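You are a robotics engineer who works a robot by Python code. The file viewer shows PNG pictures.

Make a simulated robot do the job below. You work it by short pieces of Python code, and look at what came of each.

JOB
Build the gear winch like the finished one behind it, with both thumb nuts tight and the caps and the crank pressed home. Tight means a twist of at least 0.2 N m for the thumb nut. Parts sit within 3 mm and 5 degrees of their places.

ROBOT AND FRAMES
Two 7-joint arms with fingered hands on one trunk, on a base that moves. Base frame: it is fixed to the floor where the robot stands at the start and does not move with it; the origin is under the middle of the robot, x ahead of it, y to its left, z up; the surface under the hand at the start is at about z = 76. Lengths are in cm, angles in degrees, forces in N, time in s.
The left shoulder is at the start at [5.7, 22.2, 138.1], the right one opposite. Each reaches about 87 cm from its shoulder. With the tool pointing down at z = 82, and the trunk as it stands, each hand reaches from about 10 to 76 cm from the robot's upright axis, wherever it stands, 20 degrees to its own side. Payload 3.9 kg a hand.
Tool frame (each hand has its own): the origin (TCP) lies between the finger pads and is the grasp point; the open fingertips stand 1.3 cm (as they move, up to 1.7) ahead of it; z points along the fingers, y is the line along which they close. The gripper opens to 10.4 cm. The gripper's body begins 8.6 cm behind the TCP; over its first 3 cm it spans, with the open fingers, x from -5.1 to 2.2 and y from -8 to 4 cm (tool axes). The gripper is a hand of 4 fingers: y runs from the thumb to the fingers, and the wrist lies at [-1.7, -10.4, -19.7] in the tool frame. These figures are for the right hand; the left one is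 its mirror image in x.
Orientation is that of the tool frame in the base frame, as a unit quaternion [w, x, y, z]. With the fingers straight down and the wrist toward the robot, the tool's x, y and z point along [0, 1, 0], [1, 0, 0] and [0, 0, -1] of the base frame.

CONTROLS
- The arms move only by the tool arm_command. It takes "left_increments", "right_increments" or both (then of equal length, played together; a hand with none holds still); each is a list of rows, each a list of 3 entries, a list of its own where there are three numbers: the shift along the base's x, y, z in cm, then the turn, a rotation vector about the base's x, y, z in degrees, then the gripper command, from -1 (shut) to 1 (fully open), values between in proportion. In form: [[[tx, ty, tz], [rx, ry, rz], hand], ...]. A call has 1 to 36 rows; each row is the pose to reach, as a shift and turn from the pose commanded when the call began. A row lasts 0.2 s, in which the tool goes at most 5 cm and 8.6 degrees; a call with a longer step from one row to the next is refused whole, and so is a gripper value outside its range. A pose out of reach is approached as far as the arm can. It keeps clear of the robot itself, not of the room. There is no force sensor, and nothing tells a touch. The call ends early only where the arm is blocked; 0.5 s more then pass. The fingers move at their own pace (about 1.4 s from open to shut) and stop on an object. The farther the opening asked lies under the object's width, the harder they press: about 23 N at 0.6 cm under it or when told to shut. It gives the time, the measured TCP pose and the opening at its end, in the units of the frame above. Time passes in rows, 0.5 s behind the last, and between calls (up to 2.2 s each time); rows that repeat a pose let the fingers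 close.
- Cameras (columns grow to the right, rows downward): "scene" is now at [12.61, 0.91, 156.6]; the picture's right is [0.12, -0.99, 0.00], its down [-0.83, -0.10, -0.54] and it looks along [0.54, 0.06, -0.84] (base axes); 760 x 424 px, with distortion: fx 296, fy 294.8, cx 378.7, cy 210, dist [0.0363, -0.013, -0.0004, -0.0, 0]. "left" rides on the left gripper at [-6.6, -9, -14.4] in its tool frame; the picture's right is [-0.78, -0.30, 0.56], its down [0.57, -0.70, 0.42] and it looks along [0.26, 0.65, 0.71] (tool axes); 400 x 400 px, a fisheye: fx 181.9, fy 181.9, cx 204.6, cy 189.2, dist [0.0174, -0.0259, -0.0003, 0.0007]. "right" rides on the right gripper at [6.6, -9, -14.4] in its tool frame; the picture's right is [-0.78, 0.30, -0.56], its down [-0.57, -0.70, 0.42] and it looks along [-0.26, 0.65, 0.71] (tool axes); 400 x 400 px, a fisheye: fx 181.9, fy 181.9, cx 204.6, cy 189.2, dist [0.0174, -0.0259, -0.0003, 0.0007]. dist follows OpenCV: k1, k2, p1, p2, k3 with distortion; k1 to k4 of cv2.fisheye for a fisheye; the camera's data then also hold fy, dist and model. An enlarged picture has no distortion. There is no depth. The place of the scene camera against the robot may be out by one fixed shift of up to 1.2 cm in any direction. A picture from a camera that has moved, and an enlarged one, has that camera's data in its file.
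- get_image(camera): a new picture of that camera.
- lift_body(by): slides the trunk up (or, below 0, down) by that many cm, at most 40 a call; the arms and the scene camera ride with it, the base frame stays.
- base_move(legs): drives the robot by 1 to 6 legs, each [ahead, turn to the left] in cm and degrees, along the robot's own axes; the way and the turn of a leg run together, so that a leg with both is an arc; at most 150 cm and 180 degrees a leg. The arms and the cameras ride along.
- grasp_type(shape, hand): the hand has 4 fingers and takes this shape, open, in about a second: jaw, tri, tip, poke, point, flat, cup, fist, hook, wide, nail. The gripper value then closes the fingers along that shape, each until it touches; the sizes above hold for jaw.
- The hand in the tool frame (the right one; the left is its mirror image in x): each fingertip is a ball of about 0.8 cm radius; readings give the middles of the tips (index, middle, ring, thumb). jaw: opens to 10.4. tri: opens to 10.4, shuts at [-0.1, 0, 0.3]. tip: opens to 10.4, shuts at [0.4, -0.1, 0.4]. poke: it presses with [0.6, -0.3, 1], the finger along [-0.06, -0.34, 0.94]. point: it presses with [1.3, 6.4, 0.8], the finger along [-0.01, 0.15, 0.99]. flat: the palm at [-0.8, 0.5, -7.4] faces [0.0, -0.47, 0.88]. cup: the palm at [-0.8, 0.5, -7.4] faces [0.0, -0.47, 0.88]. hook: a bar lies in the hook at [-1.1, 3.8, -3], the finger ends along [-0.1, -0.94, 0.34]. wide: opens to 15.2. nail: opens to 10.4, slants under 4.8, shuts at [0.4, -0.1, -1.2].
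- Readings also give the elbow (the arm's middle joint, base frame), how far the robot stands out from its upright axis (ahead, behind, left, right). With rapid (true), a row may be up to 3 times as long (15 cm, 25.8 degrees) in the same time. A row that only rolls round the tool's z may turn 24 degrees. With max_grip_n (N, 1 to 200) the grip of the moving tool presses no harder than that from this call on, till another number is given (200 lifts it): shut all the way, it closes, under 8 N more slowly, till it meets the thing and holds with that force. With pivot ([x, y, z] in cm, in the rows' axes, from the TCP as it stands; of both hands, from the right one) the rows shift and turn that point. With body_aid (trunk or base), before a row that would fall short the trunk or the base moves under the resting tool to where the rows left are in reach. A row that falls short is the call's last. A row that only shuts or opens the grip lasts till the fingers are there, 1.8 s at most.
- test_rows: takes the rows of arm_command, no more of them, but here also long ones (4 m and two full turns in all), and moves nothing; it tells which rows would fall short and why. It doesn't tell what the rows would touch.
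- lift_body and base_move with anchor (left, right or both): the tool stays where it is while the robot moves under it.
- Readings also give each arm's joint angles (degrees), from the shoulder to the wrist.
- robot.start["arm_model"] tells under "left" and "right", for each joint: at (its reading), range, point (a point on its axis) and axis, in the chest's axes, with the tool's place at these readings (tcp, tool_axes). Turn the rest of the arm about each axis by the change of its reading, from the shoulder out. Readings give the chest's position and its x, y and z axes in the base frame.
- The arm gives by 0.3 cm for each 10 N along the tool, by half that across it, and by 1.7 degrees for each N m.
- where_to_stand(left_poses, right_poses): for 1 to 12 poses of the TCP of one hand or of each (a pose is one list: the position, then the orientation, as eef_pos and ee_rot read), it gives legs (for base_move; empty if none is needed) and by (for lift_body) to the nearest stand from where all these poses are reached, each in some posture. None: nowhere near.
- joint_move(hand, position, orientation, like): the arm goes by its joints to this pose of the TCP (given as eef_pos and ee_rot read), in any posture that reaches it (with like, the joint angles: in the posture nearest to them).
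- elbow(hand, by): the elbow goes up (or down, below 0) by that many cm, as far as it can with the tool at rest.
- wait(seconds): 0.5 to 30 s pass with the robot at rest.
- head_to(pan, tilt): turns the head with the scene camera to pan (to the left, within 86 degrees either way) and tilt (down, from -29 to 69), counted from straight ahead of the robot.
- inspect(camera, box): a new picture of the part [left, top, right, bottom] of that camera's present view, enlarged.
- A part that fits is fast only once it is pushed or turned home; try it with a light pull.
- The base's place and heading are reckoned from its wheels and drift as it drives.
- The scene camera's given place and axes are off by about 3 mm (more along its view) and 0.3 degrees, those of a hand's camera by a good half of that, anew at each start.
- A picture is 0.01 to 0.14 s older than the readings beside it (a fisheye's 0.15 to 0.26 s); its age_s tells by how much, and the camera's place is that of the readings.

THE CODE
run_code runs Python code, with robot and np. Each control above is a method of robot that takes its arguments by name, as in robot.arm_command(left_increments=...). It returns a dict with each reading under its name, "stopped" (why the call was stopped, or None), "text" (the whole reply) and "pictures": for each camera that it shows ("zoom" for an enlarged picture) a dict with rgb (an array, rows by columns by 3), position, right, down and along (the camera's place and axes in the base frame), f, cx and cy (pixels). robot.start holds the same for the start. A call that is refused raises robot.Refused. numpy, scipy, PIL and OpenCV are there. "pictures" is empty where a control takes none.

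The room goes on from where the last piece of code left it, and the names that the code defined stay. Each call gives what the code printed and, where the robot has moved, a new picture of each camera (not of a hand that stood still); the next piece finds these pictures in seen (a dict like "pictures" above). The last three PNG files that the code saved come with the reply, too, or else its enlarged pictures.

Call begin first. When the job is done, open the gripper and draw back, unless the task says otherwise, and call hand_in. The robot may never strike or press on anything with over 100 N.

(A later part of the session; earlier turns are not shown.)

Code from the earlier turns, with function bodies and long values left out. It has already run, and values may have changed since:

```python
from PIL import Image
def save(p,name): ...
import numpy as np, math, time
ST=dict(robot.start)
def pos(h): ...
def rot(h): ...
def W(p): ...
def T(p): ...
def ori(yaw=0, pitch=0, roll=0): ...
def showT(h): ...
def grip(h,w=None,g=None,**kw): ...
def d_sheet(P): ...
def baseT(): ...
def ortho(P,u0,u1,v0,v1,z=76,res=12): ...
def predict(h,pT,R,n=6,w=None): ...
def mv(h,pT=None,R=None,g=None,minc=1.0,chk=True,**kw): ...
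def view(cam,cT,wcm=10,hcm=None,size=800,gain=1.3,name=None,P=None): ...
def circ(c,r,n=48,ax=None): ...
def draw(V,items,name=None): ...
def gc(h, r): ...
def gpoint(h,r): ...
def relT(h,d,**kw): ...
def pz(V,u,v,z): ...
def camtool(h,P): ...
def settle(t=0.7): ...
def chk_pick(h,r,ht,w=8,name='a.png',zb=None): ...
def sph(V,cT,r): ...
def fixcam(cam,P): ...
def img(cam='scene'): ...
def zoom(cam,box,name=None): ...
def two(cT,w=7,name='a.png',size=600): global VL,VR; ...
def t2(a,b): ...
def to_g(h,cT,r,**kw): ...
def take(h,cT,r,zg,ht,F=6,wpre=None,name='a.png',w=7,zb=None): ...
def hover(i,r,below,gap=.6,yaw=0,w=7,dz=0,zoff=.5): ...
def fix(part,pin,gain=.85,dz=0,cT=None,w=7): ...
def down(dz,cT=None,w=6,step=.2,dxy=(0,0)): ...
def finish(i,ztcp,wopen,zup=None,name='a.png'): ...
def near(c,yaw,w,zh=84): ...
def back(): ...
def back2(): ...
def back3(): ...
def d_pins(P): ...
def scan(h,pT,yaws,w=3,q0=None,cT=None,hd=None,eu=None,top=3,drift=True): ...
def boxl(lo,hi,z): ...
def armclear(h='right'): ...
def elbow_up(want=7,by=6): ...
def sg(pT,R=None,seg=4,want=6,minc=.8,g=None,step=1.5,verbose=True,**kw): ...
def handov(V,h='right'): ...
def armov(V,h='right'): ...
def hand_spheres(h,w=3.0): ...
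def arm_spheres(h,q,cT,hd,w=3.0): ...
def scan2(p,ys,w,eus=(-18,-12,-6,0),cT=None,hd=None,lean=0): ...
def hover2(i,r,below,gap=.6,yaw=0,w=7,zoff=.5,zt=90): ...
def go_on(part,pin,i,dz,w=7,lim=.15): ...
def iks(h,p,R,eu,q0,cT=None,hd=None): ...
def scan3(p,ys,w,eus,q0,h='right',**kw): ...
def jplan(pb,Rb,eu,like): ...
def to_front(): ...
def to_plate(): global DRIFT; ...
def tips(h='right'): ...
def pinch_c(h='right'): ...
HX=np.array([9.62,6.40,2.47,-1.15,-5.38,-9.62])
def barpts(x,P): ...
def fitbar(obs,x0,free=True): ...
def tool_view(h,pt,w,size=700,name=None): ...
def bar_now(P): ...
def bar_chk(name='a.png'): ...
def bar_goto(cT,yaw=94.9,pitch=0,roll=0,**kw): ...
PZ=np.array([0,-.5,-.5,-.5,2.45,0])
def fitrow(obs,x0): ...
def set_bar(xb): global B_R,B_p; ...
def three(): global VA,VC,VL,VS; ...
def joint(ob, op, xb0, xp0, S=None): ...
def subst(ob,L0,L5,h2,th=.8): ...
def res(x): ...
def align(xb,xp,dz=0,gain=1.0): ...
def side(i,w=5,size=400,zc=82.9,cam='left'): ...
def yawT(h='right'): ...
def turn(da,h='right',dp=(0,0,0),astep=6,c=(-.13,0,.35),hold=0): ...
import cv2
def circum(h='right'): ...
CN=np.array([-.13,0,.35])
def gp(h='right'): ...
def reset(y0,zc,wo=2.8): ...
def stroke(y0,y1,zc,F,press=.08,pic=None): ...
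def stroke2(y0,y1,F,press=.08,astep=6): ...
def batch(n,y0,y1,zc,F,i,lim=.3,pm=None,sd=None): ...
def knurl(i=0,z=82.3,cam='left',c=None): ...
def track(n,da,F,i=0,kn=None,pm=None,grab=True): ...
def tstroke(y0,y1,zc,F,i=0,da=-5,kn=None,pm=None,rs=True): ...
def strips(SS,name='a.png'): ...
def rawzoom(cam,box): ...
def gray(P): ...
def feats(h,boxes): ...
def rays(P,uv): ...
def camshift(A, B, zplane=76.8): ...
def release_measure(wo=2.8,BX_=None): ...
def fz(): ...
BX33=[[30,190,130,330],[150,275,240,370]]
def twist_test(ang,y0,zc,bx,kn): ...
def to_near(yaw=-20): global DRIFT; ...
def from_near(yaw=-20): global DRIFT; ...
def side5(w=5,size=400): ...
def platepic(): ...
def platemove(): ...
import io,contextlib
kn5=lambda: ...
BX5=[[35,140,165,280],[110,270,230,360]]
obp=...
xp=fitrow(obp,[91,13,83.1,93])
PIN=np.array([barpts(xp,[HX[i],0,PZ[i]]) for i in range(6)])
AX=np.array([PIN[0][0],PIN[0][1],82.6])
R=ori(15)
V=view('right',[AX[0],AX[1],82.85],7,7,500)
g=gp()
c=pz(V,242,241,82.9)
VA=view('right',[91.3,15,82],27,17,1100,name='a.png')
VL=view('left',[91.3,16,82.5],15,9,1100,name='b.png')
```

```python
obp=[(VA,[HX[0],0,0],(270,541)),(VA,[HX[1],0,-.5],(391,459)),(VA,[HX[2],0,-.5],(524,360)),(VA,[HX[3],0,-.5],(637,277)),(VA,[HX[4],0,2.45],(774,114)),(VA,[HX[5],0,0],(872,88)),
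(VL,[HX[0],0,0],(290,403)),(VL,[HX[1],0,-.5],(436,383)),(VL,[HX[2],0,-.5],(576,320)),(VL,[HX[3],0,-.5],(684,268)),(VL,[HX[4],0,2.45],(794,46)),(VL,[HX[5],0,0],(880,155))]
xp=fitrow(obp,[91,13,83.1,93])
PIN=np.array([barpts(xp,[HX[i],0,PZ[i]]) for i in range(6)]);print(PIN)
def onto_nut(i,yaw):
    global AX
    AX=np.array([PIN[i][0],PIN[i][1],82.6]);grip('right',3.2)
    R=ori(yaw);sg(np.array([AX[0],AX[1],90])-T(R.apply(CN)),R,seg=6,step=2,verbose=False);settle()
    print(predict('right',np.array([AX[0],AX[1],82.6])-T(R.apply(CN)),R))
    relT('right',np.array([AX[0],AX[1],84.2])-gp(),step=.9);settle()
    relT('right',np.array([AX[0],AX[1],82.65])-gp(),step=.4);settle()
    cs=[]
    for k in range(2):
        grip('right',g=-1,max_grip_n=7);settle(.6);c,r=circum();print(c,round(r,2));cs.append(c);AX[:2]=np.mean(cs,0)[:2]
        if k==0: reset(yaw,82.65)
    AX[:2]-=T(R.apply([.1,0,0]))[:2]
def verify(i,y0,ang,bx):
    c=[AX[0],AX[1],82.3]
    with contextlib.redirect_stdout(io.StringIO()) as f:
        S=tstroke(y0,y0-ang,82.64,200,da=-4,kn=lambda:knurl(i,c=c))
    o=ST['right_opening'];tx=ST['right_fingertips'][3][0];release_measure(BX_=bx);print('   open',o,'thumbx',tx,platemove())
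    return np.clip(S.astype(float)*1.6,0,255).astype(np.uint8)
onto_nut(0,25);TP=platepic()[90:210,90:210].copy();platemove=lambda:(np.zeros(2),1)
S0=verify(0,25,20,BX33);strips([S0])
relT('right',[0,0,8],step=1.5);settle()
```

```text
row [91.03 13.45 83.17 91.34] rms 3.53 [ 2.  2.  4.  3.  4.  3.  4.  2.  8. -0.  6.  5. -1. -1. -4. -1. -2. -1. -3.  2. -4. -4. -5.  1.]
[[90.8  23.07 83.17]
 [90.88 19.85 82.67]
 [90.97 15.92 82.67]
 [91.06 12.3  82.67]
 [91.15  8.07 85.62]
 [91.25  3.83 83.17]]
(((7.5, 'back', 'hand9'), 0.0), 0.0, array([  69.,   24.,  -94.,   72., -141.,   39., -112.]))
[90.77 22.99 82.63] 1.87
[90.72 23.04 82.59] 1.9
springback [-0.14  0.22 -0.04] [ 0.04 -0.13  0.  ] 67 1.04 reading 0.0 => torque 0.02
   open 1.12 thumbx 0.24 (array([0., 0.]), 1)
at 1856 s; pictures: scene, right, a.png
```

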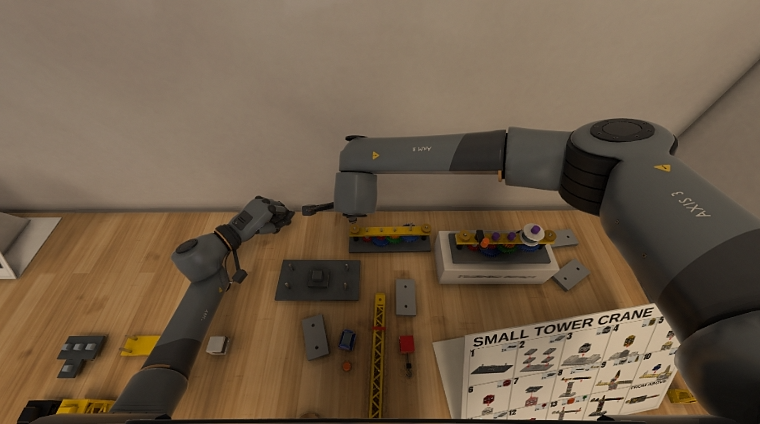

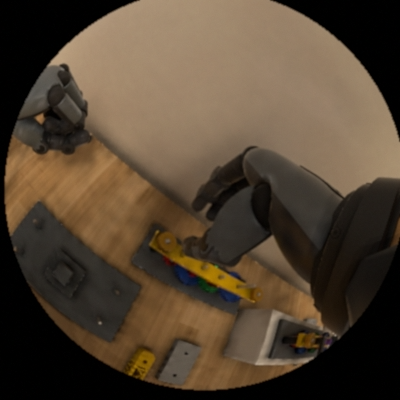

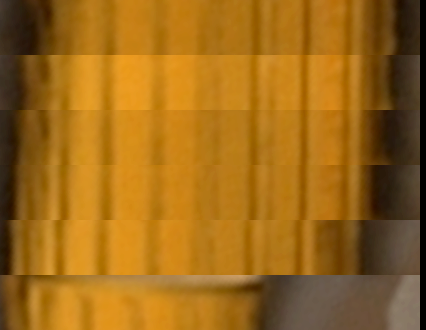

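```python
onto_nut(5,-3)
SS=[verify(5,-3,16,BX5)]
if ST['right_opening']>2: SS.append(verify(5,-10,16,BX5))
strips(SS)
relT('right',[0,0,9],step=1.5);settle()
```

```text
(((1.9, 'ped', 'hand11'), 0.0), 0.0, array([  62.,   48.,  -92.,   90., -151.,   50.,  -90.]))
[91.26  4.17 82.7 ] 1.92
[91.23  4.14 82.61] 1.92
springback [ 0.11  0.16 -0.19] [ 0.03 -0.01 -0.07] 64 0.73 reading -0.32 => torque 0.11
   open 1.55 thumbx -0.08 (array([0., 0.]), 1)
springback [ 0.3  -0.46 -0.17] [ 0.07 -0.02  0.02] 66 0.92 reading -0.25 => torque 0.1
   open 1.56 thumbx -0.04 (array([0., 0.]), 1)
at 1896 s; pictures: scene, right, a.png
```

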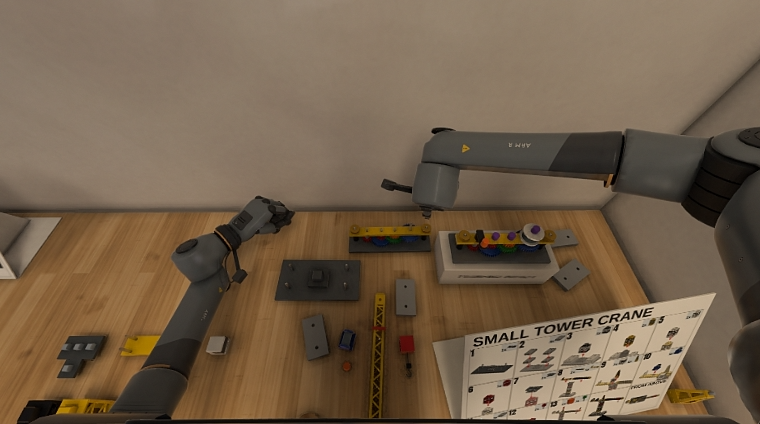

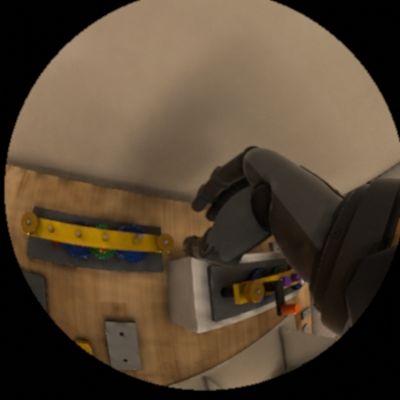

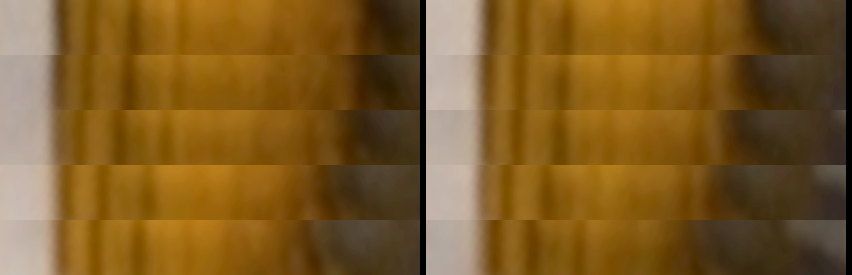

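```python
def safe_twist(i,y0,maxang,bx,zc=82.64,da=4):
    reset(y0,zc);c=[AX[0],AX[1],82.3];kn=lambda:knurl(i,c=c)
    grip('right',g=-1,max_grip_n=200);settle(.8);Vs=[kn()];o0=ST['right_opening'];ang=0;log=[]
    while ang<maxang-.1:
        d=min(da,maxang-ang);turn(-d,astep=2);settle(.5);ang+=d;Vs.append(kn())
        t=ST['right_fingertips'];o=ST['right_opening'];log.append((o,t[3][0]))
        if o<1.2 or t[3][0]>.15: break
    cc=circum()[0];release_measure(BX_=bx);print('   ang',ang,'o0',o0,log,cc)
    return np.clip(np.vstack([V['rgb'][165:210,100:520] for V in Vs]).astype(float)*1.6,0,255).astype(np.uint8)
relT('right',np.array([AX[0],AX[1],84.2])-gp(),step=.9);settle();relT('right',np.array([AX[0],AX[1],82.65])-gp(),step=.4);settle()
SS=[safe_twist(5,-3,20,BX5) for k in range(3)];strips(SS)
```

```text
springback [ 0.14  0.07 -0.33] [ 0.01 -0.11 -0.01] 67 0.69 reading -0.25 => torque 0.2
   ang 20 o0 1.7 [(1.68, -0.06), (1.66, -0.17), (1.65, -0.08), (1.65, -0.13), (1.65, -0.13)] [91.19  3.95 82.67]
springback [-0.03  0.64 -0.28] [ 0.09 -0.12  0.02] 58 0.96 reading -0.32 => torque 0.17
   ang 20 o0 1.76 [(1.75, -0.16), (1.66, -0.12), (1.66, -0.12), (1.65, -0.08), (1.6, -0.01)] [91.3   4.08 82.76]
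springback [ 0.08  0.29 -0.2 ] [-0.02 -0.13 -0.1 ] 64 0.91 reading -0.32 => torque 0.12
   ang 20 o0 1.73 [(1.57, 0.12), (1.58, -0.14), (1.58, -0.08), (1.57, -0.18), (1.57, -0.09)] [91.27  4.   82.69]
at 1939 s; pictures: scene, right, a.png
```

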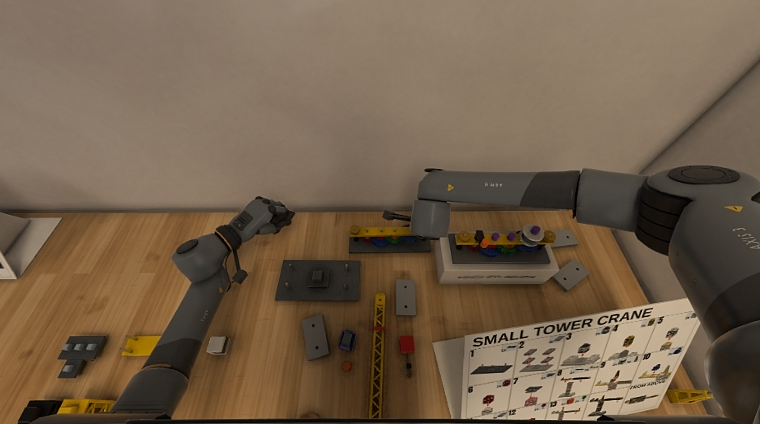

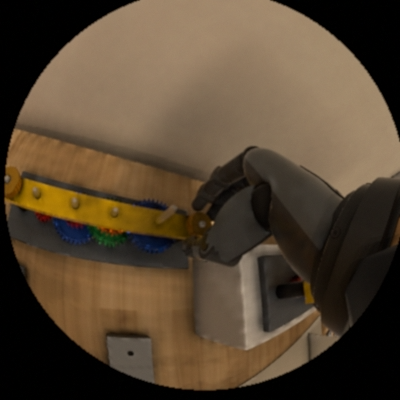

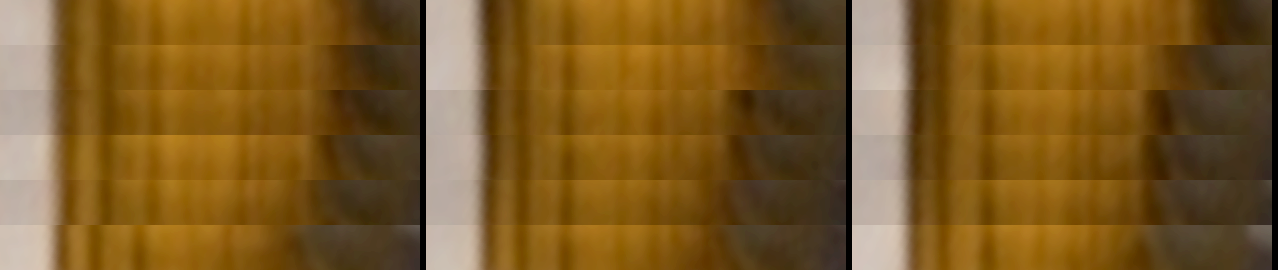

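```python
AX[:2]=[91.24,3.98]
SS=[safe_twist(5,y0,22,BX5,zc=82.38,da=3.7) for y0 in (-3,-8,-3)];strips(SS)
```

```text
springback [ 0.29  1.82 -0.44] [ 0.14 -0.09 -0.1 ] 59 2.54 reading -0.32 => torque 0.26
   ang 11.100000000000001 o0 1.75 [(1.73, -0.17), (1.76, -0.16), (1.74, 0.26)] [91.16  3.93 82.44]
springback [ 0.06  0.22 -0.59] [-0.23 -0.34 -0.09] 55 0.98 reading -0.41 => torque 0.35
   ang 22.0 o0 1.53 [(1.51, -0.11), (1.44, -0.14), (1.47, -0.11), (1.43, -0.11), (1.44, -0.11), (1.47, 0.3)] [91.13  3.85 82.44]
springback [-0.15  1.46  0.04] [ 0.25 -0.25 -0.2 ] 61 2.07 reading -0.16 => torque -0.02
   ang 7.4 o0 1.65 [(1.61, -0.02), (1.29, 0.53)] [91.    4.06 82.72]
at 1972 s; pictures: scene, right, a.png
```

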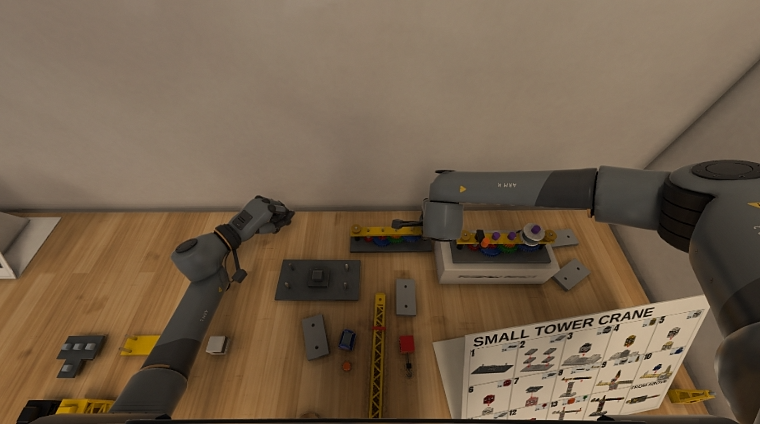

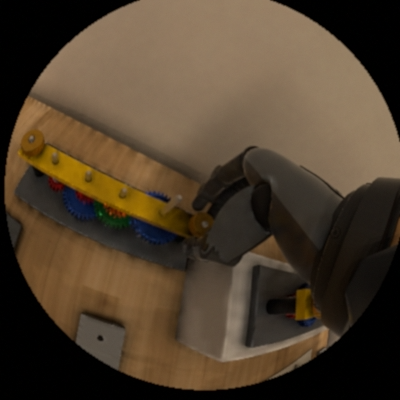

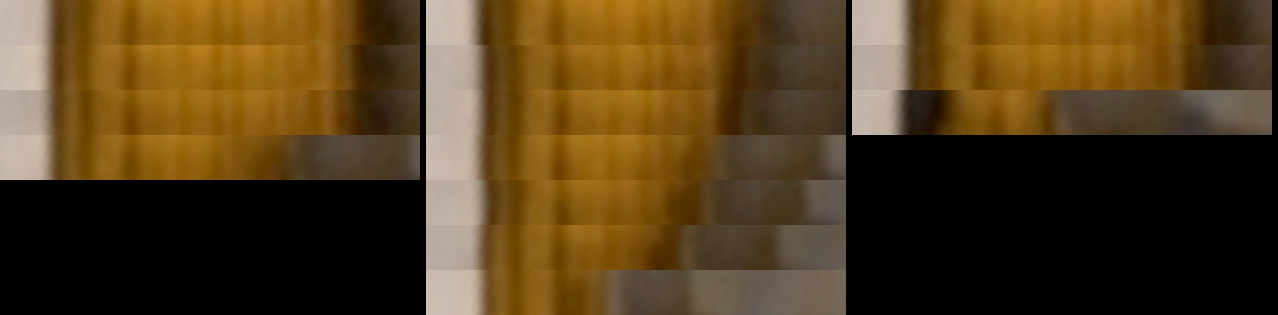

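```python
def post_tool(show=None):
    g=gp();V=view('right',[g[0],g[1],83.0],4,4,320);im=V['rgb'].astype(np.uint8);hsv=cv2.cvtColor(cv2.GaussianBlur(im,(0,0),2),cv2.COLOR_RGB2HSV)
    brass=(hsv[...,1]>150).astype(np.uint8)
    n,lab,st,cen=cv2.connectedComponentsWithStats(1-brass)
    cand=[(np.hypot(*(cen[k]-160)),k) for k in range(1,n) if 900<st[k,4]<4500]
    if not cand: save(V,'c.png');raise RuntimeError('no post')
    k=min(cand)[1];P=pz(V,cen[k][0],cen[k][1],83.0)
    if show: im=im.copy();cv2.circle(im,tuple(int(x) for x in cen[k]),3,(255,0,0),-1);Image.fromarray(im).save(show)
    return rot('right').inv().apply(W(P)-pos('right')),P
grip('right',3.0);settle()
print(post_tool('a.png'),gp(),yawT())
view('left',[91.2,4,82.3],7,6,600,name='b.png');
```

```text
(array([-0.54,  0.22, -0.2 ]), array([91.25,  3.53, 83.  ])) [91.1   3.97 82.45] -10.286470560795454
at 1973 s; pictures: scene, a.png, b.png
```

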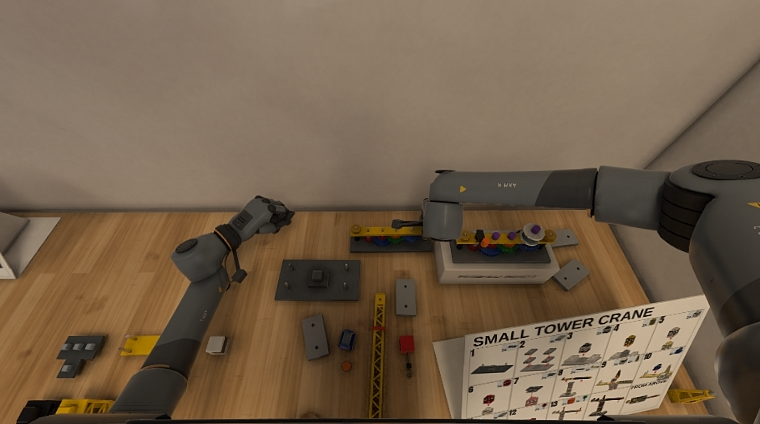

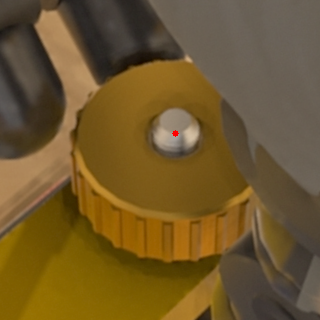

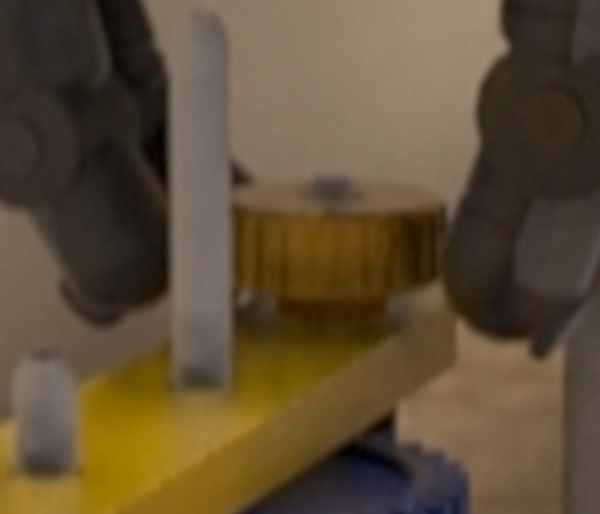

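```python
def centre(zc,tx=-.06,ty=.15,tol=.07):
    global AX
    for k in range(5):
        pt,P=post_tool();e=np.array([pt[0]-tx,pt[1]-ty,0]);dz=zc-gp()[2]
        if abs(e[0])<tol and abs(e[1])<.15 and abs(dz)<.13: break
        d=T(rot('right').apply(e));d[2]=dz;relT('right',d*.8,nmin=2);settle(.5)
    AX=gp();return pt
def ctwist(y0,maxang,bx,zc=82.42,da=4):
    reset(y0,zc);pt=centre(zc);c=[AX[0],AX[1],82.3];kn=lambda:knurl(5,c=c)
    grip('right',g=-1,max_grip_n=200);settle(.8);Vs=[kn()];o0=ST['right_opening'];ang=0;log=[]
    while ang<maxang-.1:
        d=min(da,maxang-ang);turn(-d,astep=2);settle(.5);ang+=d;Vs.append(kn())
        t=ST['right_fingertips'];o=ST['right_opening'];log.append((o,t[3][0]))
        if o<1.15 or t[3][0]>.15: break
    release_measure(BX_=bx);print('   pt',pt[:2],'ang',ang,'o0',o0,log,'after',post_tool()[0][:2])
    return np.clip(np.vstack([V['rgb'][165:210,100:520] for V in Vs]).astype(float)*1.6,0,255).astype(np.uint8)
AX[:2]=[91.15,3.55]
print(predict('right',np.array([91.1,3.6,82.75]),ori(-5)),predict('right',np.array([91.1,3.6,82.75]),ori(-30)))
SS=[ctwist(y0,24,BX5) for y0 in (-5,-5)];strips(SS)
```

```text
(((1.6, 'ped', 'hand11'), 0.0), 0.0, array([  61.,   48.,  -91.,   90., -151.,   52.,  -89.])) (((1.5, 'ped', 'hand11'), 0.0), 0.0, array([  59.,   41.,  -86.,   86., -149.,   70.,  -72.]))
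springback [-0.07 -0.   -0.19] [ 0.   -0.12 -0.06] 65 0.72 reading -0.08 => torque 0.11
   pt [-0.04  0.06] ang 12 o0 1.58 [(1.49, -0.19), (1.33, -0.31), (1.13, -0.26)] after [-0.22  0.12]
springback [ 0.56  0.74 -0.44] [ 0.1  -0.12 -0.17] 59 1.0 reading -0.16 => torque 0.26
   pt [-0.01  0.18] ang 20 o0 1.55 [(1.5, -0.19), (1.54, -0.19), (1.57, -0.19), (1.57, -0.01), (1.21, 0.51)] after [0.07 0.21]
at 1996 s; pictures: scene, right, a.png
```

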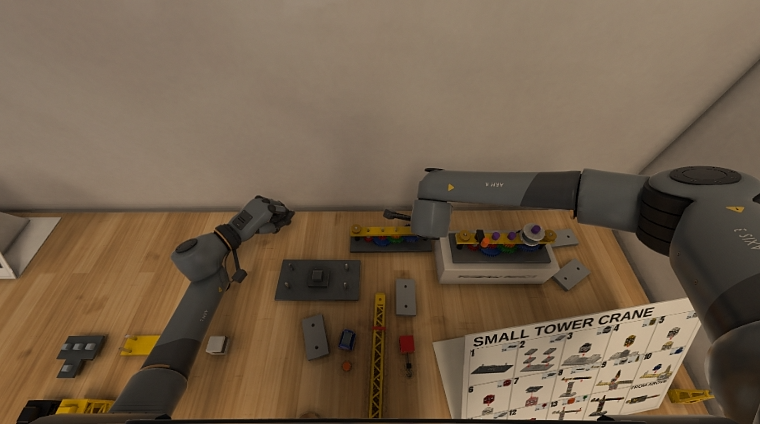

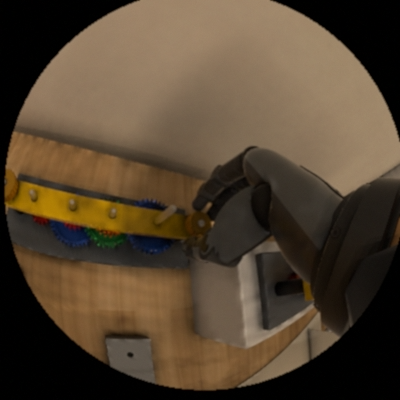

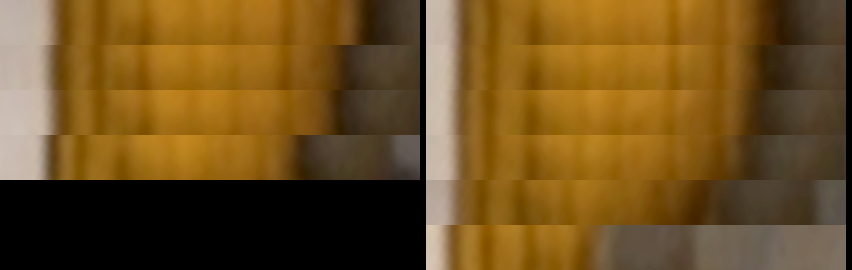

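```python
def ctwist(y0,maxang,bx,zc=82.45,da=3.5,i=5):
    reset(y0,zc);pt=centre(zc);c=[AX[0],AX[1],82.3];kn=lambda:knurl(i,c=c);K0=kn()
    grip('right',g=-1,max_grip_n=200);settle(.8);Vs=[K0,kn()];o0=ST['right_opening'];ang=0;log=[]
    while ang<maxang-.1:
        d=min(da,maxang-ang);turn(-d,astep=2);settle(.5);ang+=d;Vs.append(kn())
        t=ST['right_fingertips'];o=ST['right_opening'];log.append((o,t[3][0]))
        if o<1.0 or t[3][0]>.15: break
    release_measure(BX_=bx);Vs.append(kn());print('   pt',pt[:2],'ang',ang,'o0',o0,log,'AX',AX)
    return np.clip(np.vstack([V['rgb'][165:205,100:520] for V in Vs]).astype(float)*1.6,0,255).astype(np.uint8)
SS=[ctwist(y0,17.5,BX5) for y0 in (-3,-7,-3,-10)];strips(SS)
```

```text
springback [ 0.01  0.2  -0.79] [-0.04 -0.26 -0.1 ] 62 0.81 reading -0.82 => torque 0.47
   pt [-0.01  0.28] ang 17.5 o0 1.81 [(1.71, -0.18), (1.74, -0.04), (1.74, -0.11), (1.74, -0.21), (1.7, -0.09)] AX [91.    3.53 82.38]
springback [-0.17  0.3  -0.37] [-0.1  -0.26 -0.08] 60 2.24 reading -0.25 => torque 0.22
   pt [-0.23  0.09] ang 17.5 o0 1.77 [(1.73, -0.33), (1.79, 0.12), (1.62, 0.0), (1.4, -0.05), (1.36, -0.05)] AX [90.94  3.39 82.36]
springback [-0.25  0.09 -0.21] [ 0.07 -0.14  0.09] 59 0.79 reading -0.16 => torque 0.12
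   pt [-0.1  0.1] ang 17.5 o0 1.8 [(1.65, -0.05), (1.65, -0.05), (1.59, -0.03), (1.26, -0.02), (1.25, -0.02)] AX [91.25  3.59 82.46]
springback [-0.44 -0.67 -0.18] [-0.24 -0.14  0.07] 68 2.28 reading -0.32 => torque 0.11
   pt [-0.01  0.12] ang 17.5 o0 1.6 [(1.5, -0.12), (1.56, -0.23), (1.42, -0.23), (1.22, -0.08), (1.1, -0.08)] AX [91.22  3.51 82.44]
at 2055 s; pictures: scene, a.png
```

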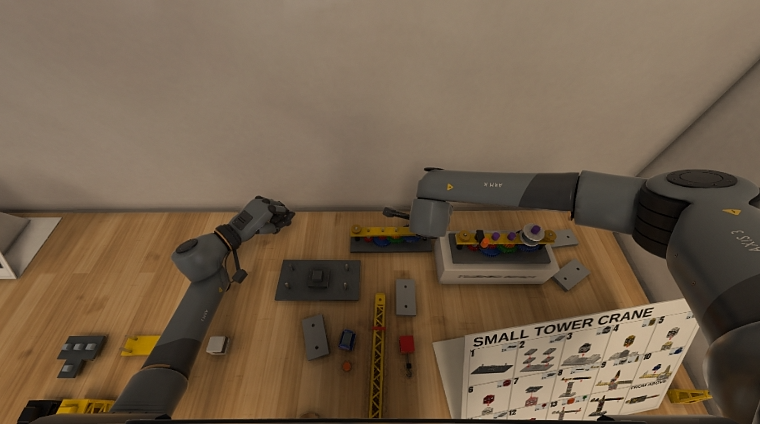

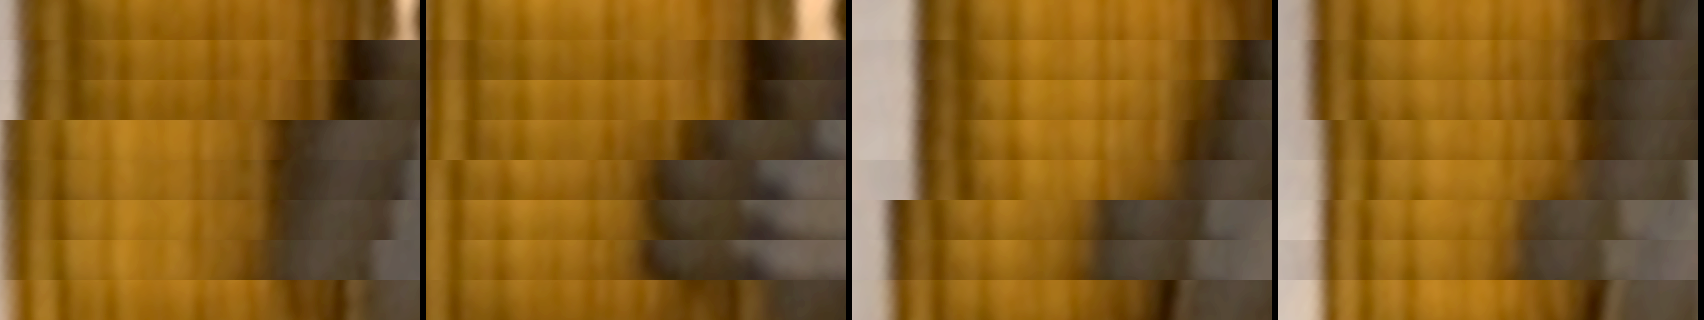

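```python
PIN5=post_tool()[1];print(PIN5)
relT('right',[0,0,8.5],step=1.2);settle()
AX=np.array([PIN[0][0],PIN[0][1]-.4,82.6]);R=ori(22)
sg(np.array([AX[0],AX[1],90.5])-T(R.apply(CN)),R,seg=6,step=2,verbose=False);settle()
relT('right',np.array([AX[0],AX[1],84.1])-gp(),step=.9);settle();pt,P=post_tool();print(pt,P);AX[:2]=P[:2]-T(R.apply([-.06,.15,0]))[:2]
relT('right',np.array([AX[0],AX[1],84.1])-gp(),nmin=2);relT('right',[0,0,-1.5],step=.4);settle()
SS=[ctwist(y0,17.5,BX33,zc=82.52,i=0) for y0 in (22,17,25)];strips(SS)
```

```text
[91.32  3.67 83.  ]
[-0.23  0.23  1.37] [90.91 22.76 83.  ]
springback [-0.06  0.15 -0.24] [ 0.03 -0.07 -0.02] 63 0.6 reading -0.16 => torque 0.14
   pt [-0.09  0.3 ] ang 17.5 o0 1.81 [(1.76, -0.12), (1.72, -0.12), (1.77, 0.08), (1.77, 0.08), (1.77, 0.0)] AX [90.69 22.52 82.52]
springback [ 0.08  0.08 -0.23] [ 0.02 -0.12  0.04] 59 0.75 reading -0.09 => torque 0.13
   pt [-0.1   0.27] ang 10.5 o0 1.34 [(1.27, -0.22), (1.26, -0.06), (1.26, 0.19)] AX [90.77 22.64 82.53]
springback [ 0.05  0.06 -0.24] [0.01 0.08 0.01] 33 0.32 reading -0.16 => torque 0.14
   pt [-0.06  0.2 ] ang 14.0 o0 1.86 [(1.68, -0.12), (1.63, -0.12), (1.6, -0.18), (1.61, 0.42)] AX [90.68 22.58 82.59]
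at 2108 s; pictures: scene, right, a.png
```

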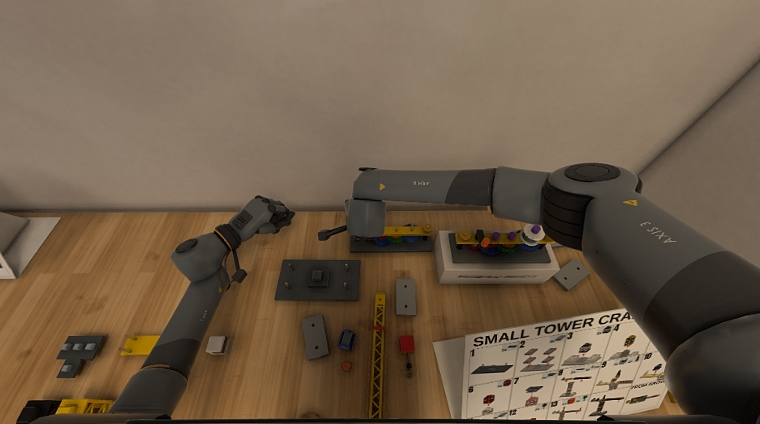

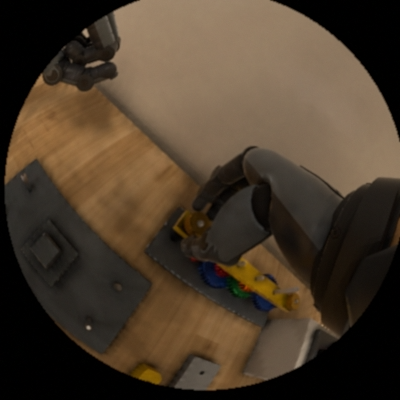

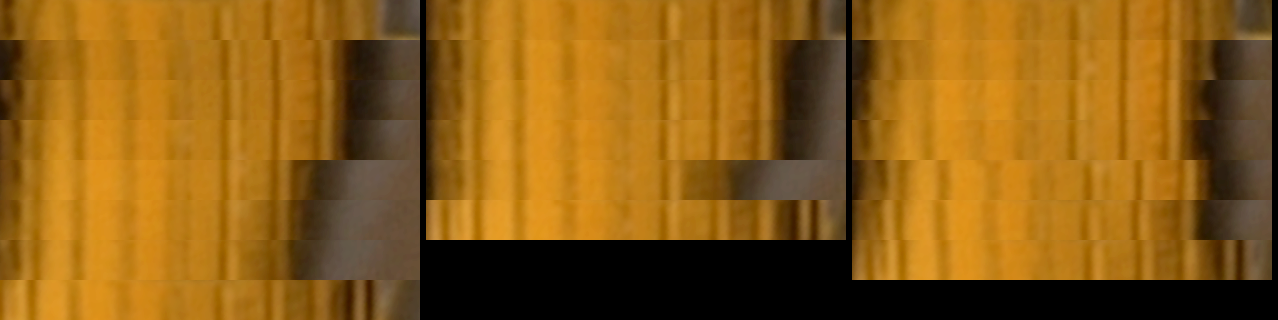

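```python
BXm=[[35,225,165,355],[175,270,255,350]]
SS=[ctwist(y0,a,BXm,zc=82.58,i=0,da=4) for y0,a in ((3,20),(-2,20))];strips(SS)
```

```text
springback [-0.02 -0.47 -0.28] [0.07 0.15 0.03] 53 1.5 reading -0.16 => torque 0.16
   pt [-0.02  0.01] ang 20 o0 1.65 [(1.61, -0.07), (1.6, -0.21), (1.59, -0.21), (1.48, 0.01), (1.46, -0.07)] AX [90.69 22.67 82.61]
springback [ 0.12 -0.26 -0.27] [ 0.05 -0.07  0.08] 62 0.89 reading -0.32 => torque 0.16
   pt [-0.02  0.1 ] ang 20 o0 1.65 [(1.64, -0.13), (1.59, -0.13), (1.58, -0.13), (1.58, -0.13), (1.59, 0.23)] AX [90.77 22.65 82.57]
at 2136 s; pictures: scene, right, a.png
```

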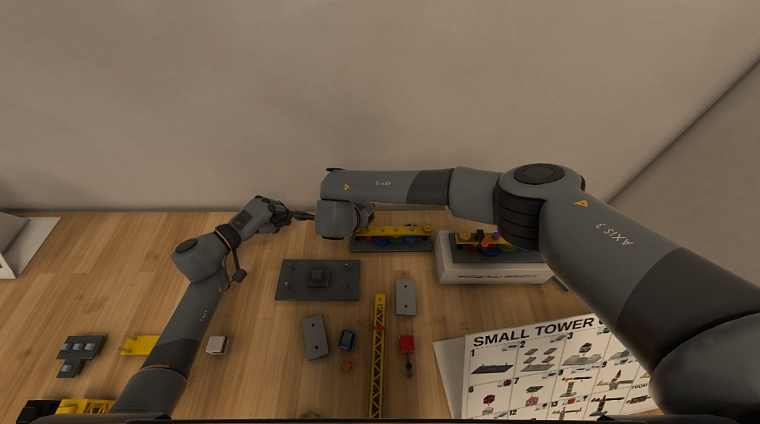

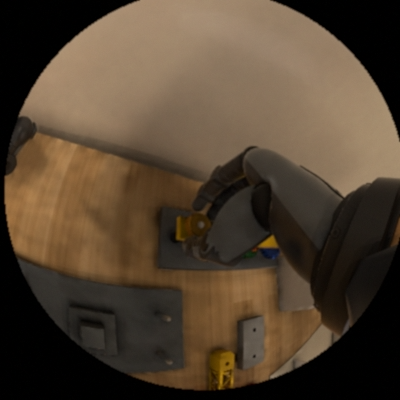

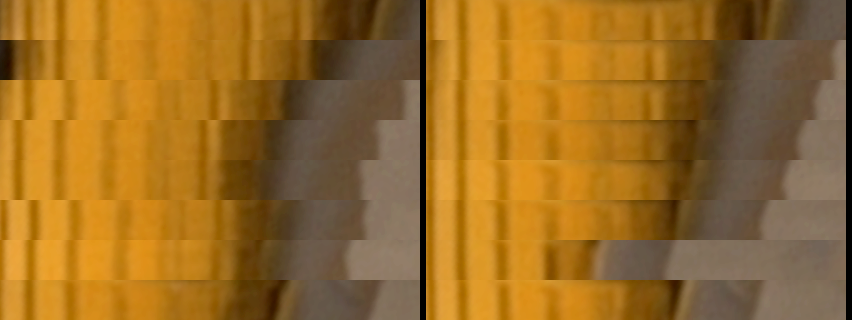

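```python
def ctw(y0,maxang,bx,zc=82.58,da=2.5,i=0,F=200,tx=-.06):
    reset(y0,zc);pt=centre(zc,tx=tx);c=[AX[0],AX[1],82.3];kn=lambda:knurl(i,c=c);K0=kn()
    grip('right',g=-1,max_grip_n=F);settle(.8);Vs=[K0,kn()];o0=ST['right_opening'];ang=0;log=[]
    while ang<maxang-.1:
        d=min(da,maxang-ang);turn(-d,astep=1.25);settle(.5);ang+=d;Vs.append(kn())
        t=ST['right_fingertips'];o=ST['right_opening'];log.append(t[3][0])
        if o<1.0 or t[3][0]>.15: break
    release_measure(BX_=bx);Vs.append(kn());print('   y0',y0,'pt',pt[:2],'ang',ang,'o',o0,o,log)
    return np.clip(np.vstack([V['rgb'][165:205,60:540] for V in Vs]).astype(float)*1.6,0,255).astype(np.uint8)
SS=[ctw(y0,a,bx,tx=.05) for y0,a,bx in ((30,15,BX33),(22,15,BX33),(14,15,BX33))];strips(SS)
```

```text
springback [ 0.21  0.12 -0.21] [0.08 0.17 0.09] 30 0.49 reading -0.25 => torque 0.12
   y0 30 pt [-0.01  0.19] ang 15.0 o 1.95 1.33 [-0.05, -0.09, -0.13, -0.17, -0.17, -0.17]
springback [-0.04 -0.09 -0.17] [ 0.03 -0.02 -0.07] 55 0.46 reading -0.09 => torque 0.1
   y0 22 pt [0.01 0.29] ang 15.0 o 1.67 1.49 [-0.04, -0.04, -0.04, -0.04, -0.04, 0.29]
springback [-0.02  0.    0.03] [ 0.08  0.13 -0.02] 29 0.51 reading 0.0 => torque -0.02
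   y0 14 pt [0.09 0.07] ang 2.5 o 1.17 0.8 [-0.41]
at 2183 s; pictures: scene, right, a.png
```

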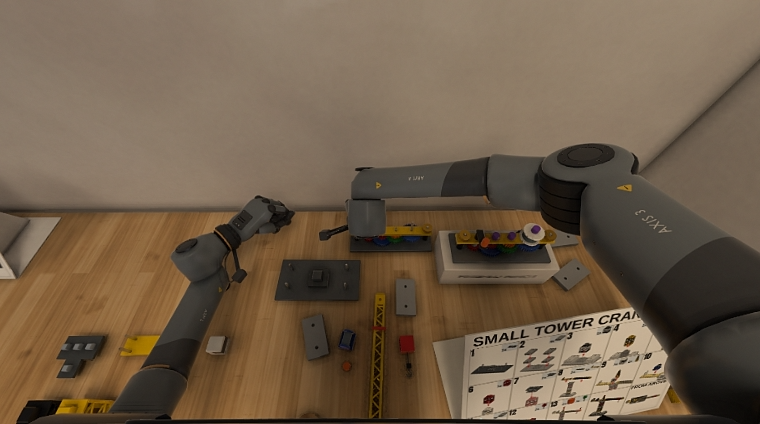

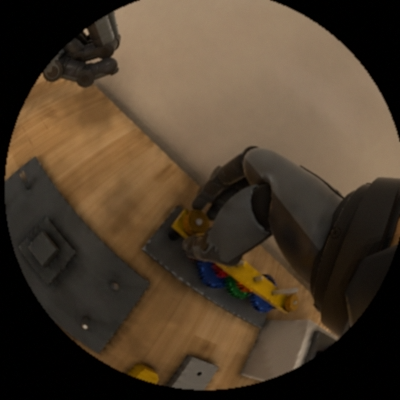

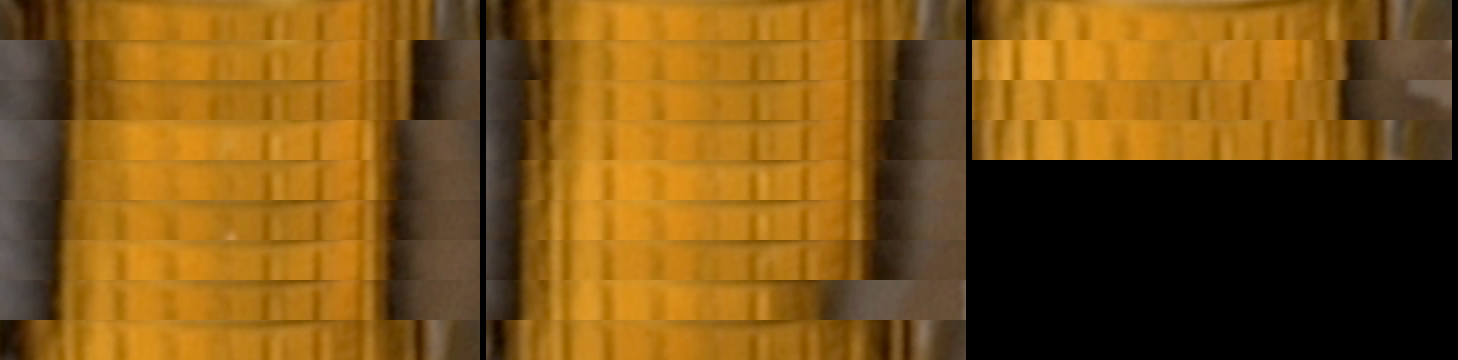

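```python
AX[:2]=post_tool()[1][:2]-T(rot('right').apply([-.1,.15,0]))[:2]
SS=[ctw(y0,a,bx,tx=-.1,da=3,zc=82.6) for y0,a,bx in ((33,18,BX33),(33,21,BX33))];strips(SS)
```

```text
springback [ 0.1   0.1  -0.22] [-0.07  0.19  0.04] 35 0.5 reading -0.25 => torque 0.13
   y0 33 pt [-0.13  0.24] ang 18 o 1.57 1.4 [-0.09, -0.24, -0.24, -0.16, -0.18, -0.18]
springback [ 0.12 -0.   -0.08] [-0.04  0.24  0.05] 33 0.53 reading 0.0 => torque 0.05
   y0 33 pt [-0.06  0.28] ang 21 o 1.73 1.35 [-0.09, -0.09, -0.09, -0.23, -0.23, -0.12, 0.02]
at 2219 s; pictures: scene, a.png
```

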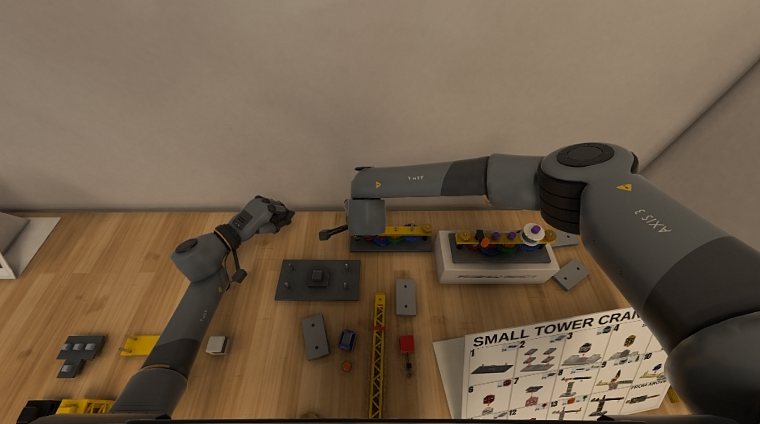

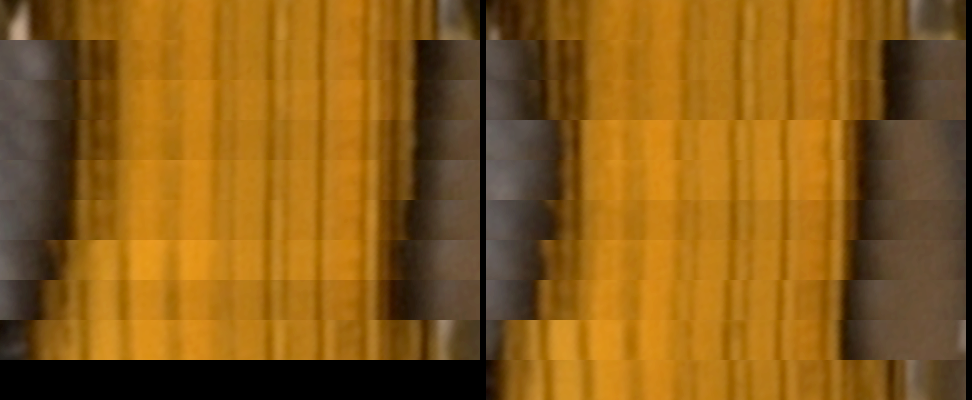

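```python
def cont(y0,ang,bx,zc=82.6,i=0,tx=-.1,astep=3):
    reset(y0,zc);pt=centre(zc,tx=tx);c=[AX[0],AX[1],82.3];kn=lambda:knurl(i,c=c);K0=kn()
    grip('right',g=-1,max_grip_n=200);settle(1.0);o0=ST['right_opening'];x0=ST['right_fingertips'][3][0];K1=kn()
    if o0<1.2 or abs(x0)>.25:
        print('   bad grip',o0,x0);grip('right',2.8);return np.vstack([V['rgb'][160:215,60:540] for V in (K0,K1)]).astype(np.uint8)
    turn(-ang,astep=astep);o=ST['right_opening'];x=ST['right_fingertips'][3][0];settle(.5);K2=kn()
    release_measure(BX_=bx);K3=kn();print('   y0',y0,'pt',pt[:2],'o',o0,o,'thumb',x0,x)
    return np.clip(np.vstack([V['rgb'][160:215,60:540] for V in (K0,K1,K2,K3)]).astype(float)*1.6,0,255).astype(np.uint8)
SS=[cont(y0,a,BX33) for y0,a in ((31,20),(28,20),(31,23))];strips(SS)
```

```text
springback [-0.   -0.06 -0.13] [0.03 0.19 0.03] 33 0.54 reading -0.25 => torque 0.07
   y0 31 pt [-0.15  0.25] o 1.69 1.56 thumb 0.02 -0.19
springback [ 0.06  0.05 -0.11] [ 0.02  0.12 -0.02] 51 0.6 reading -0.25 => torque 0.06
   y0 28 pt [-0.12  0.21] o 2.0 1.76 thumb -0.13 -0.25
springback [ 0.04  0.09 -0.15] [ 0.01  0.1  -0.01] 56 0.36 reading -0.16 => torque 0.09
   y0 31 pt [0.06 0.11] o 1.73 1.45 thumb -0.02 -0.44
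at 2252 s; pictures: scene, right, a.png
```

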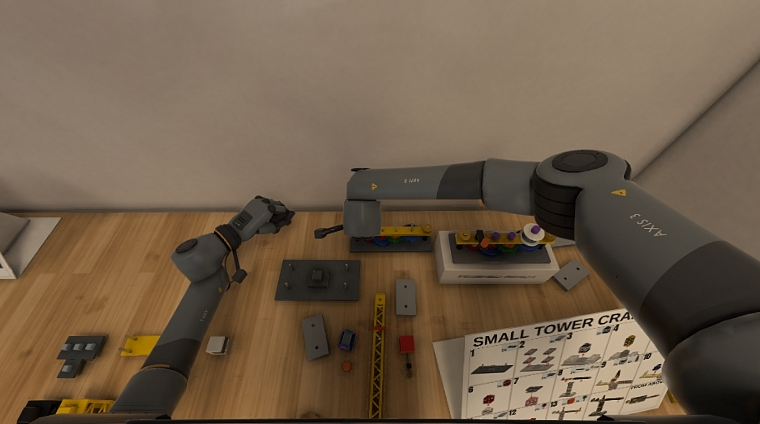

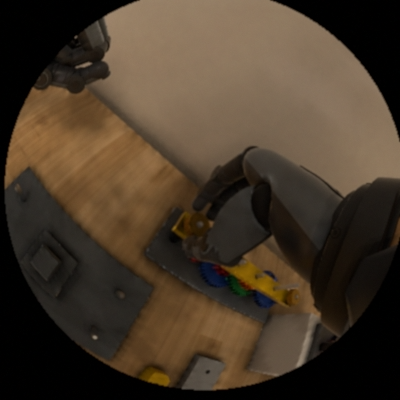

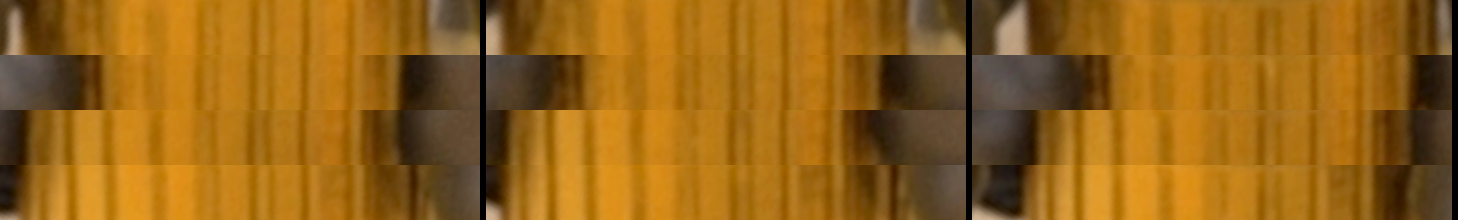

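```python
def longst(y0,maxang,bx,zc=82.6,da=5,i=0,tx=-.12,ty=.15):
    reset(y0,zc);pt=centre(zc,tx=tx,ty=ty);c=[AX[0],AX[1],82.3];kn=lambda:knurl(i,c=c);K0=kn()
    grip('right',g=-1,max_grip_n=200);settle(.8);Vs=[K0,kn()];o0=ST['right_opening'];ang=0;log=[]
    while ang<maxang-.1:
        d=min(da,maxang-ang);turn(-d,astep=2.5);ang+=d;settle(.5);Vs.append(kn())
        t=ST['right_fingertips'];o=ST['right_opening'];log.append((o,t[3][0]))
        if o<1.15 or abs(t[3][0])>.42: break
    release_measure(BX_=bx);Vs.append(kn());print('   y0',y0,'pt',pt[:2],'ang',ang,'o0',o0,log,'after',post_tool()[0][:2])
    return np.clip(np.vstack([V['rgb'][165:205,60:540] for V in Vs]).astype(float)*1.6,0,255).astype(np.uint8)
SS=[longst(y0,45,BXm) for y0 in (30,24)];strips(SS)
```

```text
springback [-0.1  -0.15 -0.47] [ 0.07  0.01 -0.11] 36 0.27 reading -0.25 => torque 0.28
   y0 30 pt [-0.14  0.02] ang 20 o0 1.76 [(1.69, -0.08), (1.68, -0.31), (1.64, -0.17), (1.61, 0.65)] after [-0.14 -0.17]
springback [-0.26 -0.03 -0.14] [ 0.21 -0.03 -0.07] 35 0.4 reading -0.1 => torque 0.08
   y0 24 pt [-0.08  0.22] ang 10 o0 1.49 [(1.15, -0.06), (0.91, -0.34)] after [0.1  0.19]
at 2274 s; pictures: scene, right, a.png
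```

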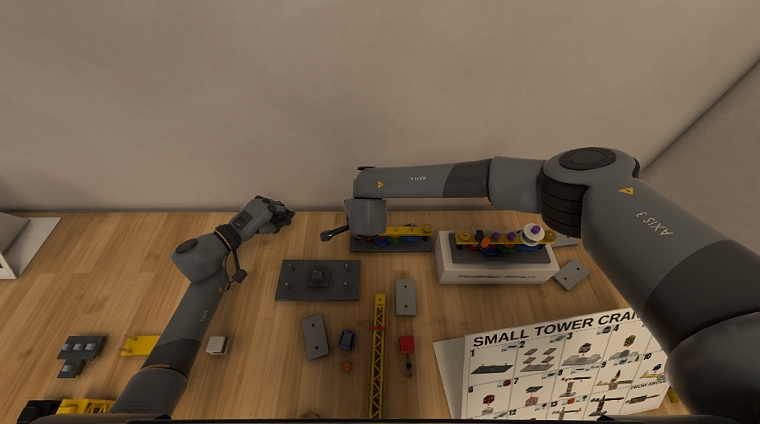

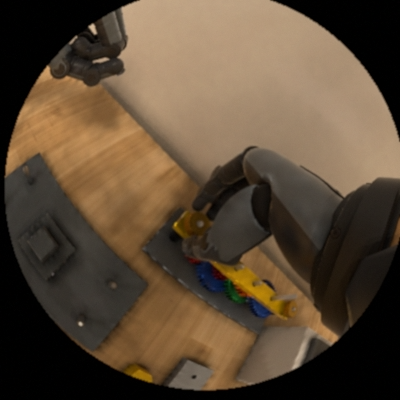

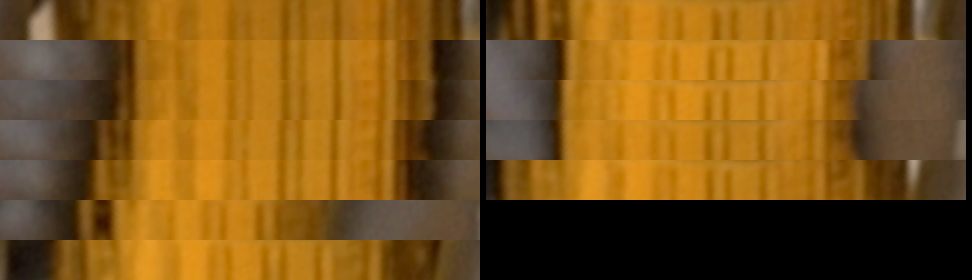

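```python
relT('right',[0,0,8.5],step=1.2);settle()
sg([90.5,19,93],ori(10),seg=6,step=2,verbose=False);settle()
VA=view('right',[91.3,14,82],27,17,1100,name='a.png')
VL=view('left',[91.3,15,82.5],15,9,1100,name='b.png')
VM=view('scene',[85,-13,90],28,16,1100,name='c.png')
```

```text
at 2278 s; pictures: scene, right, a.png, b.png, c.png
```

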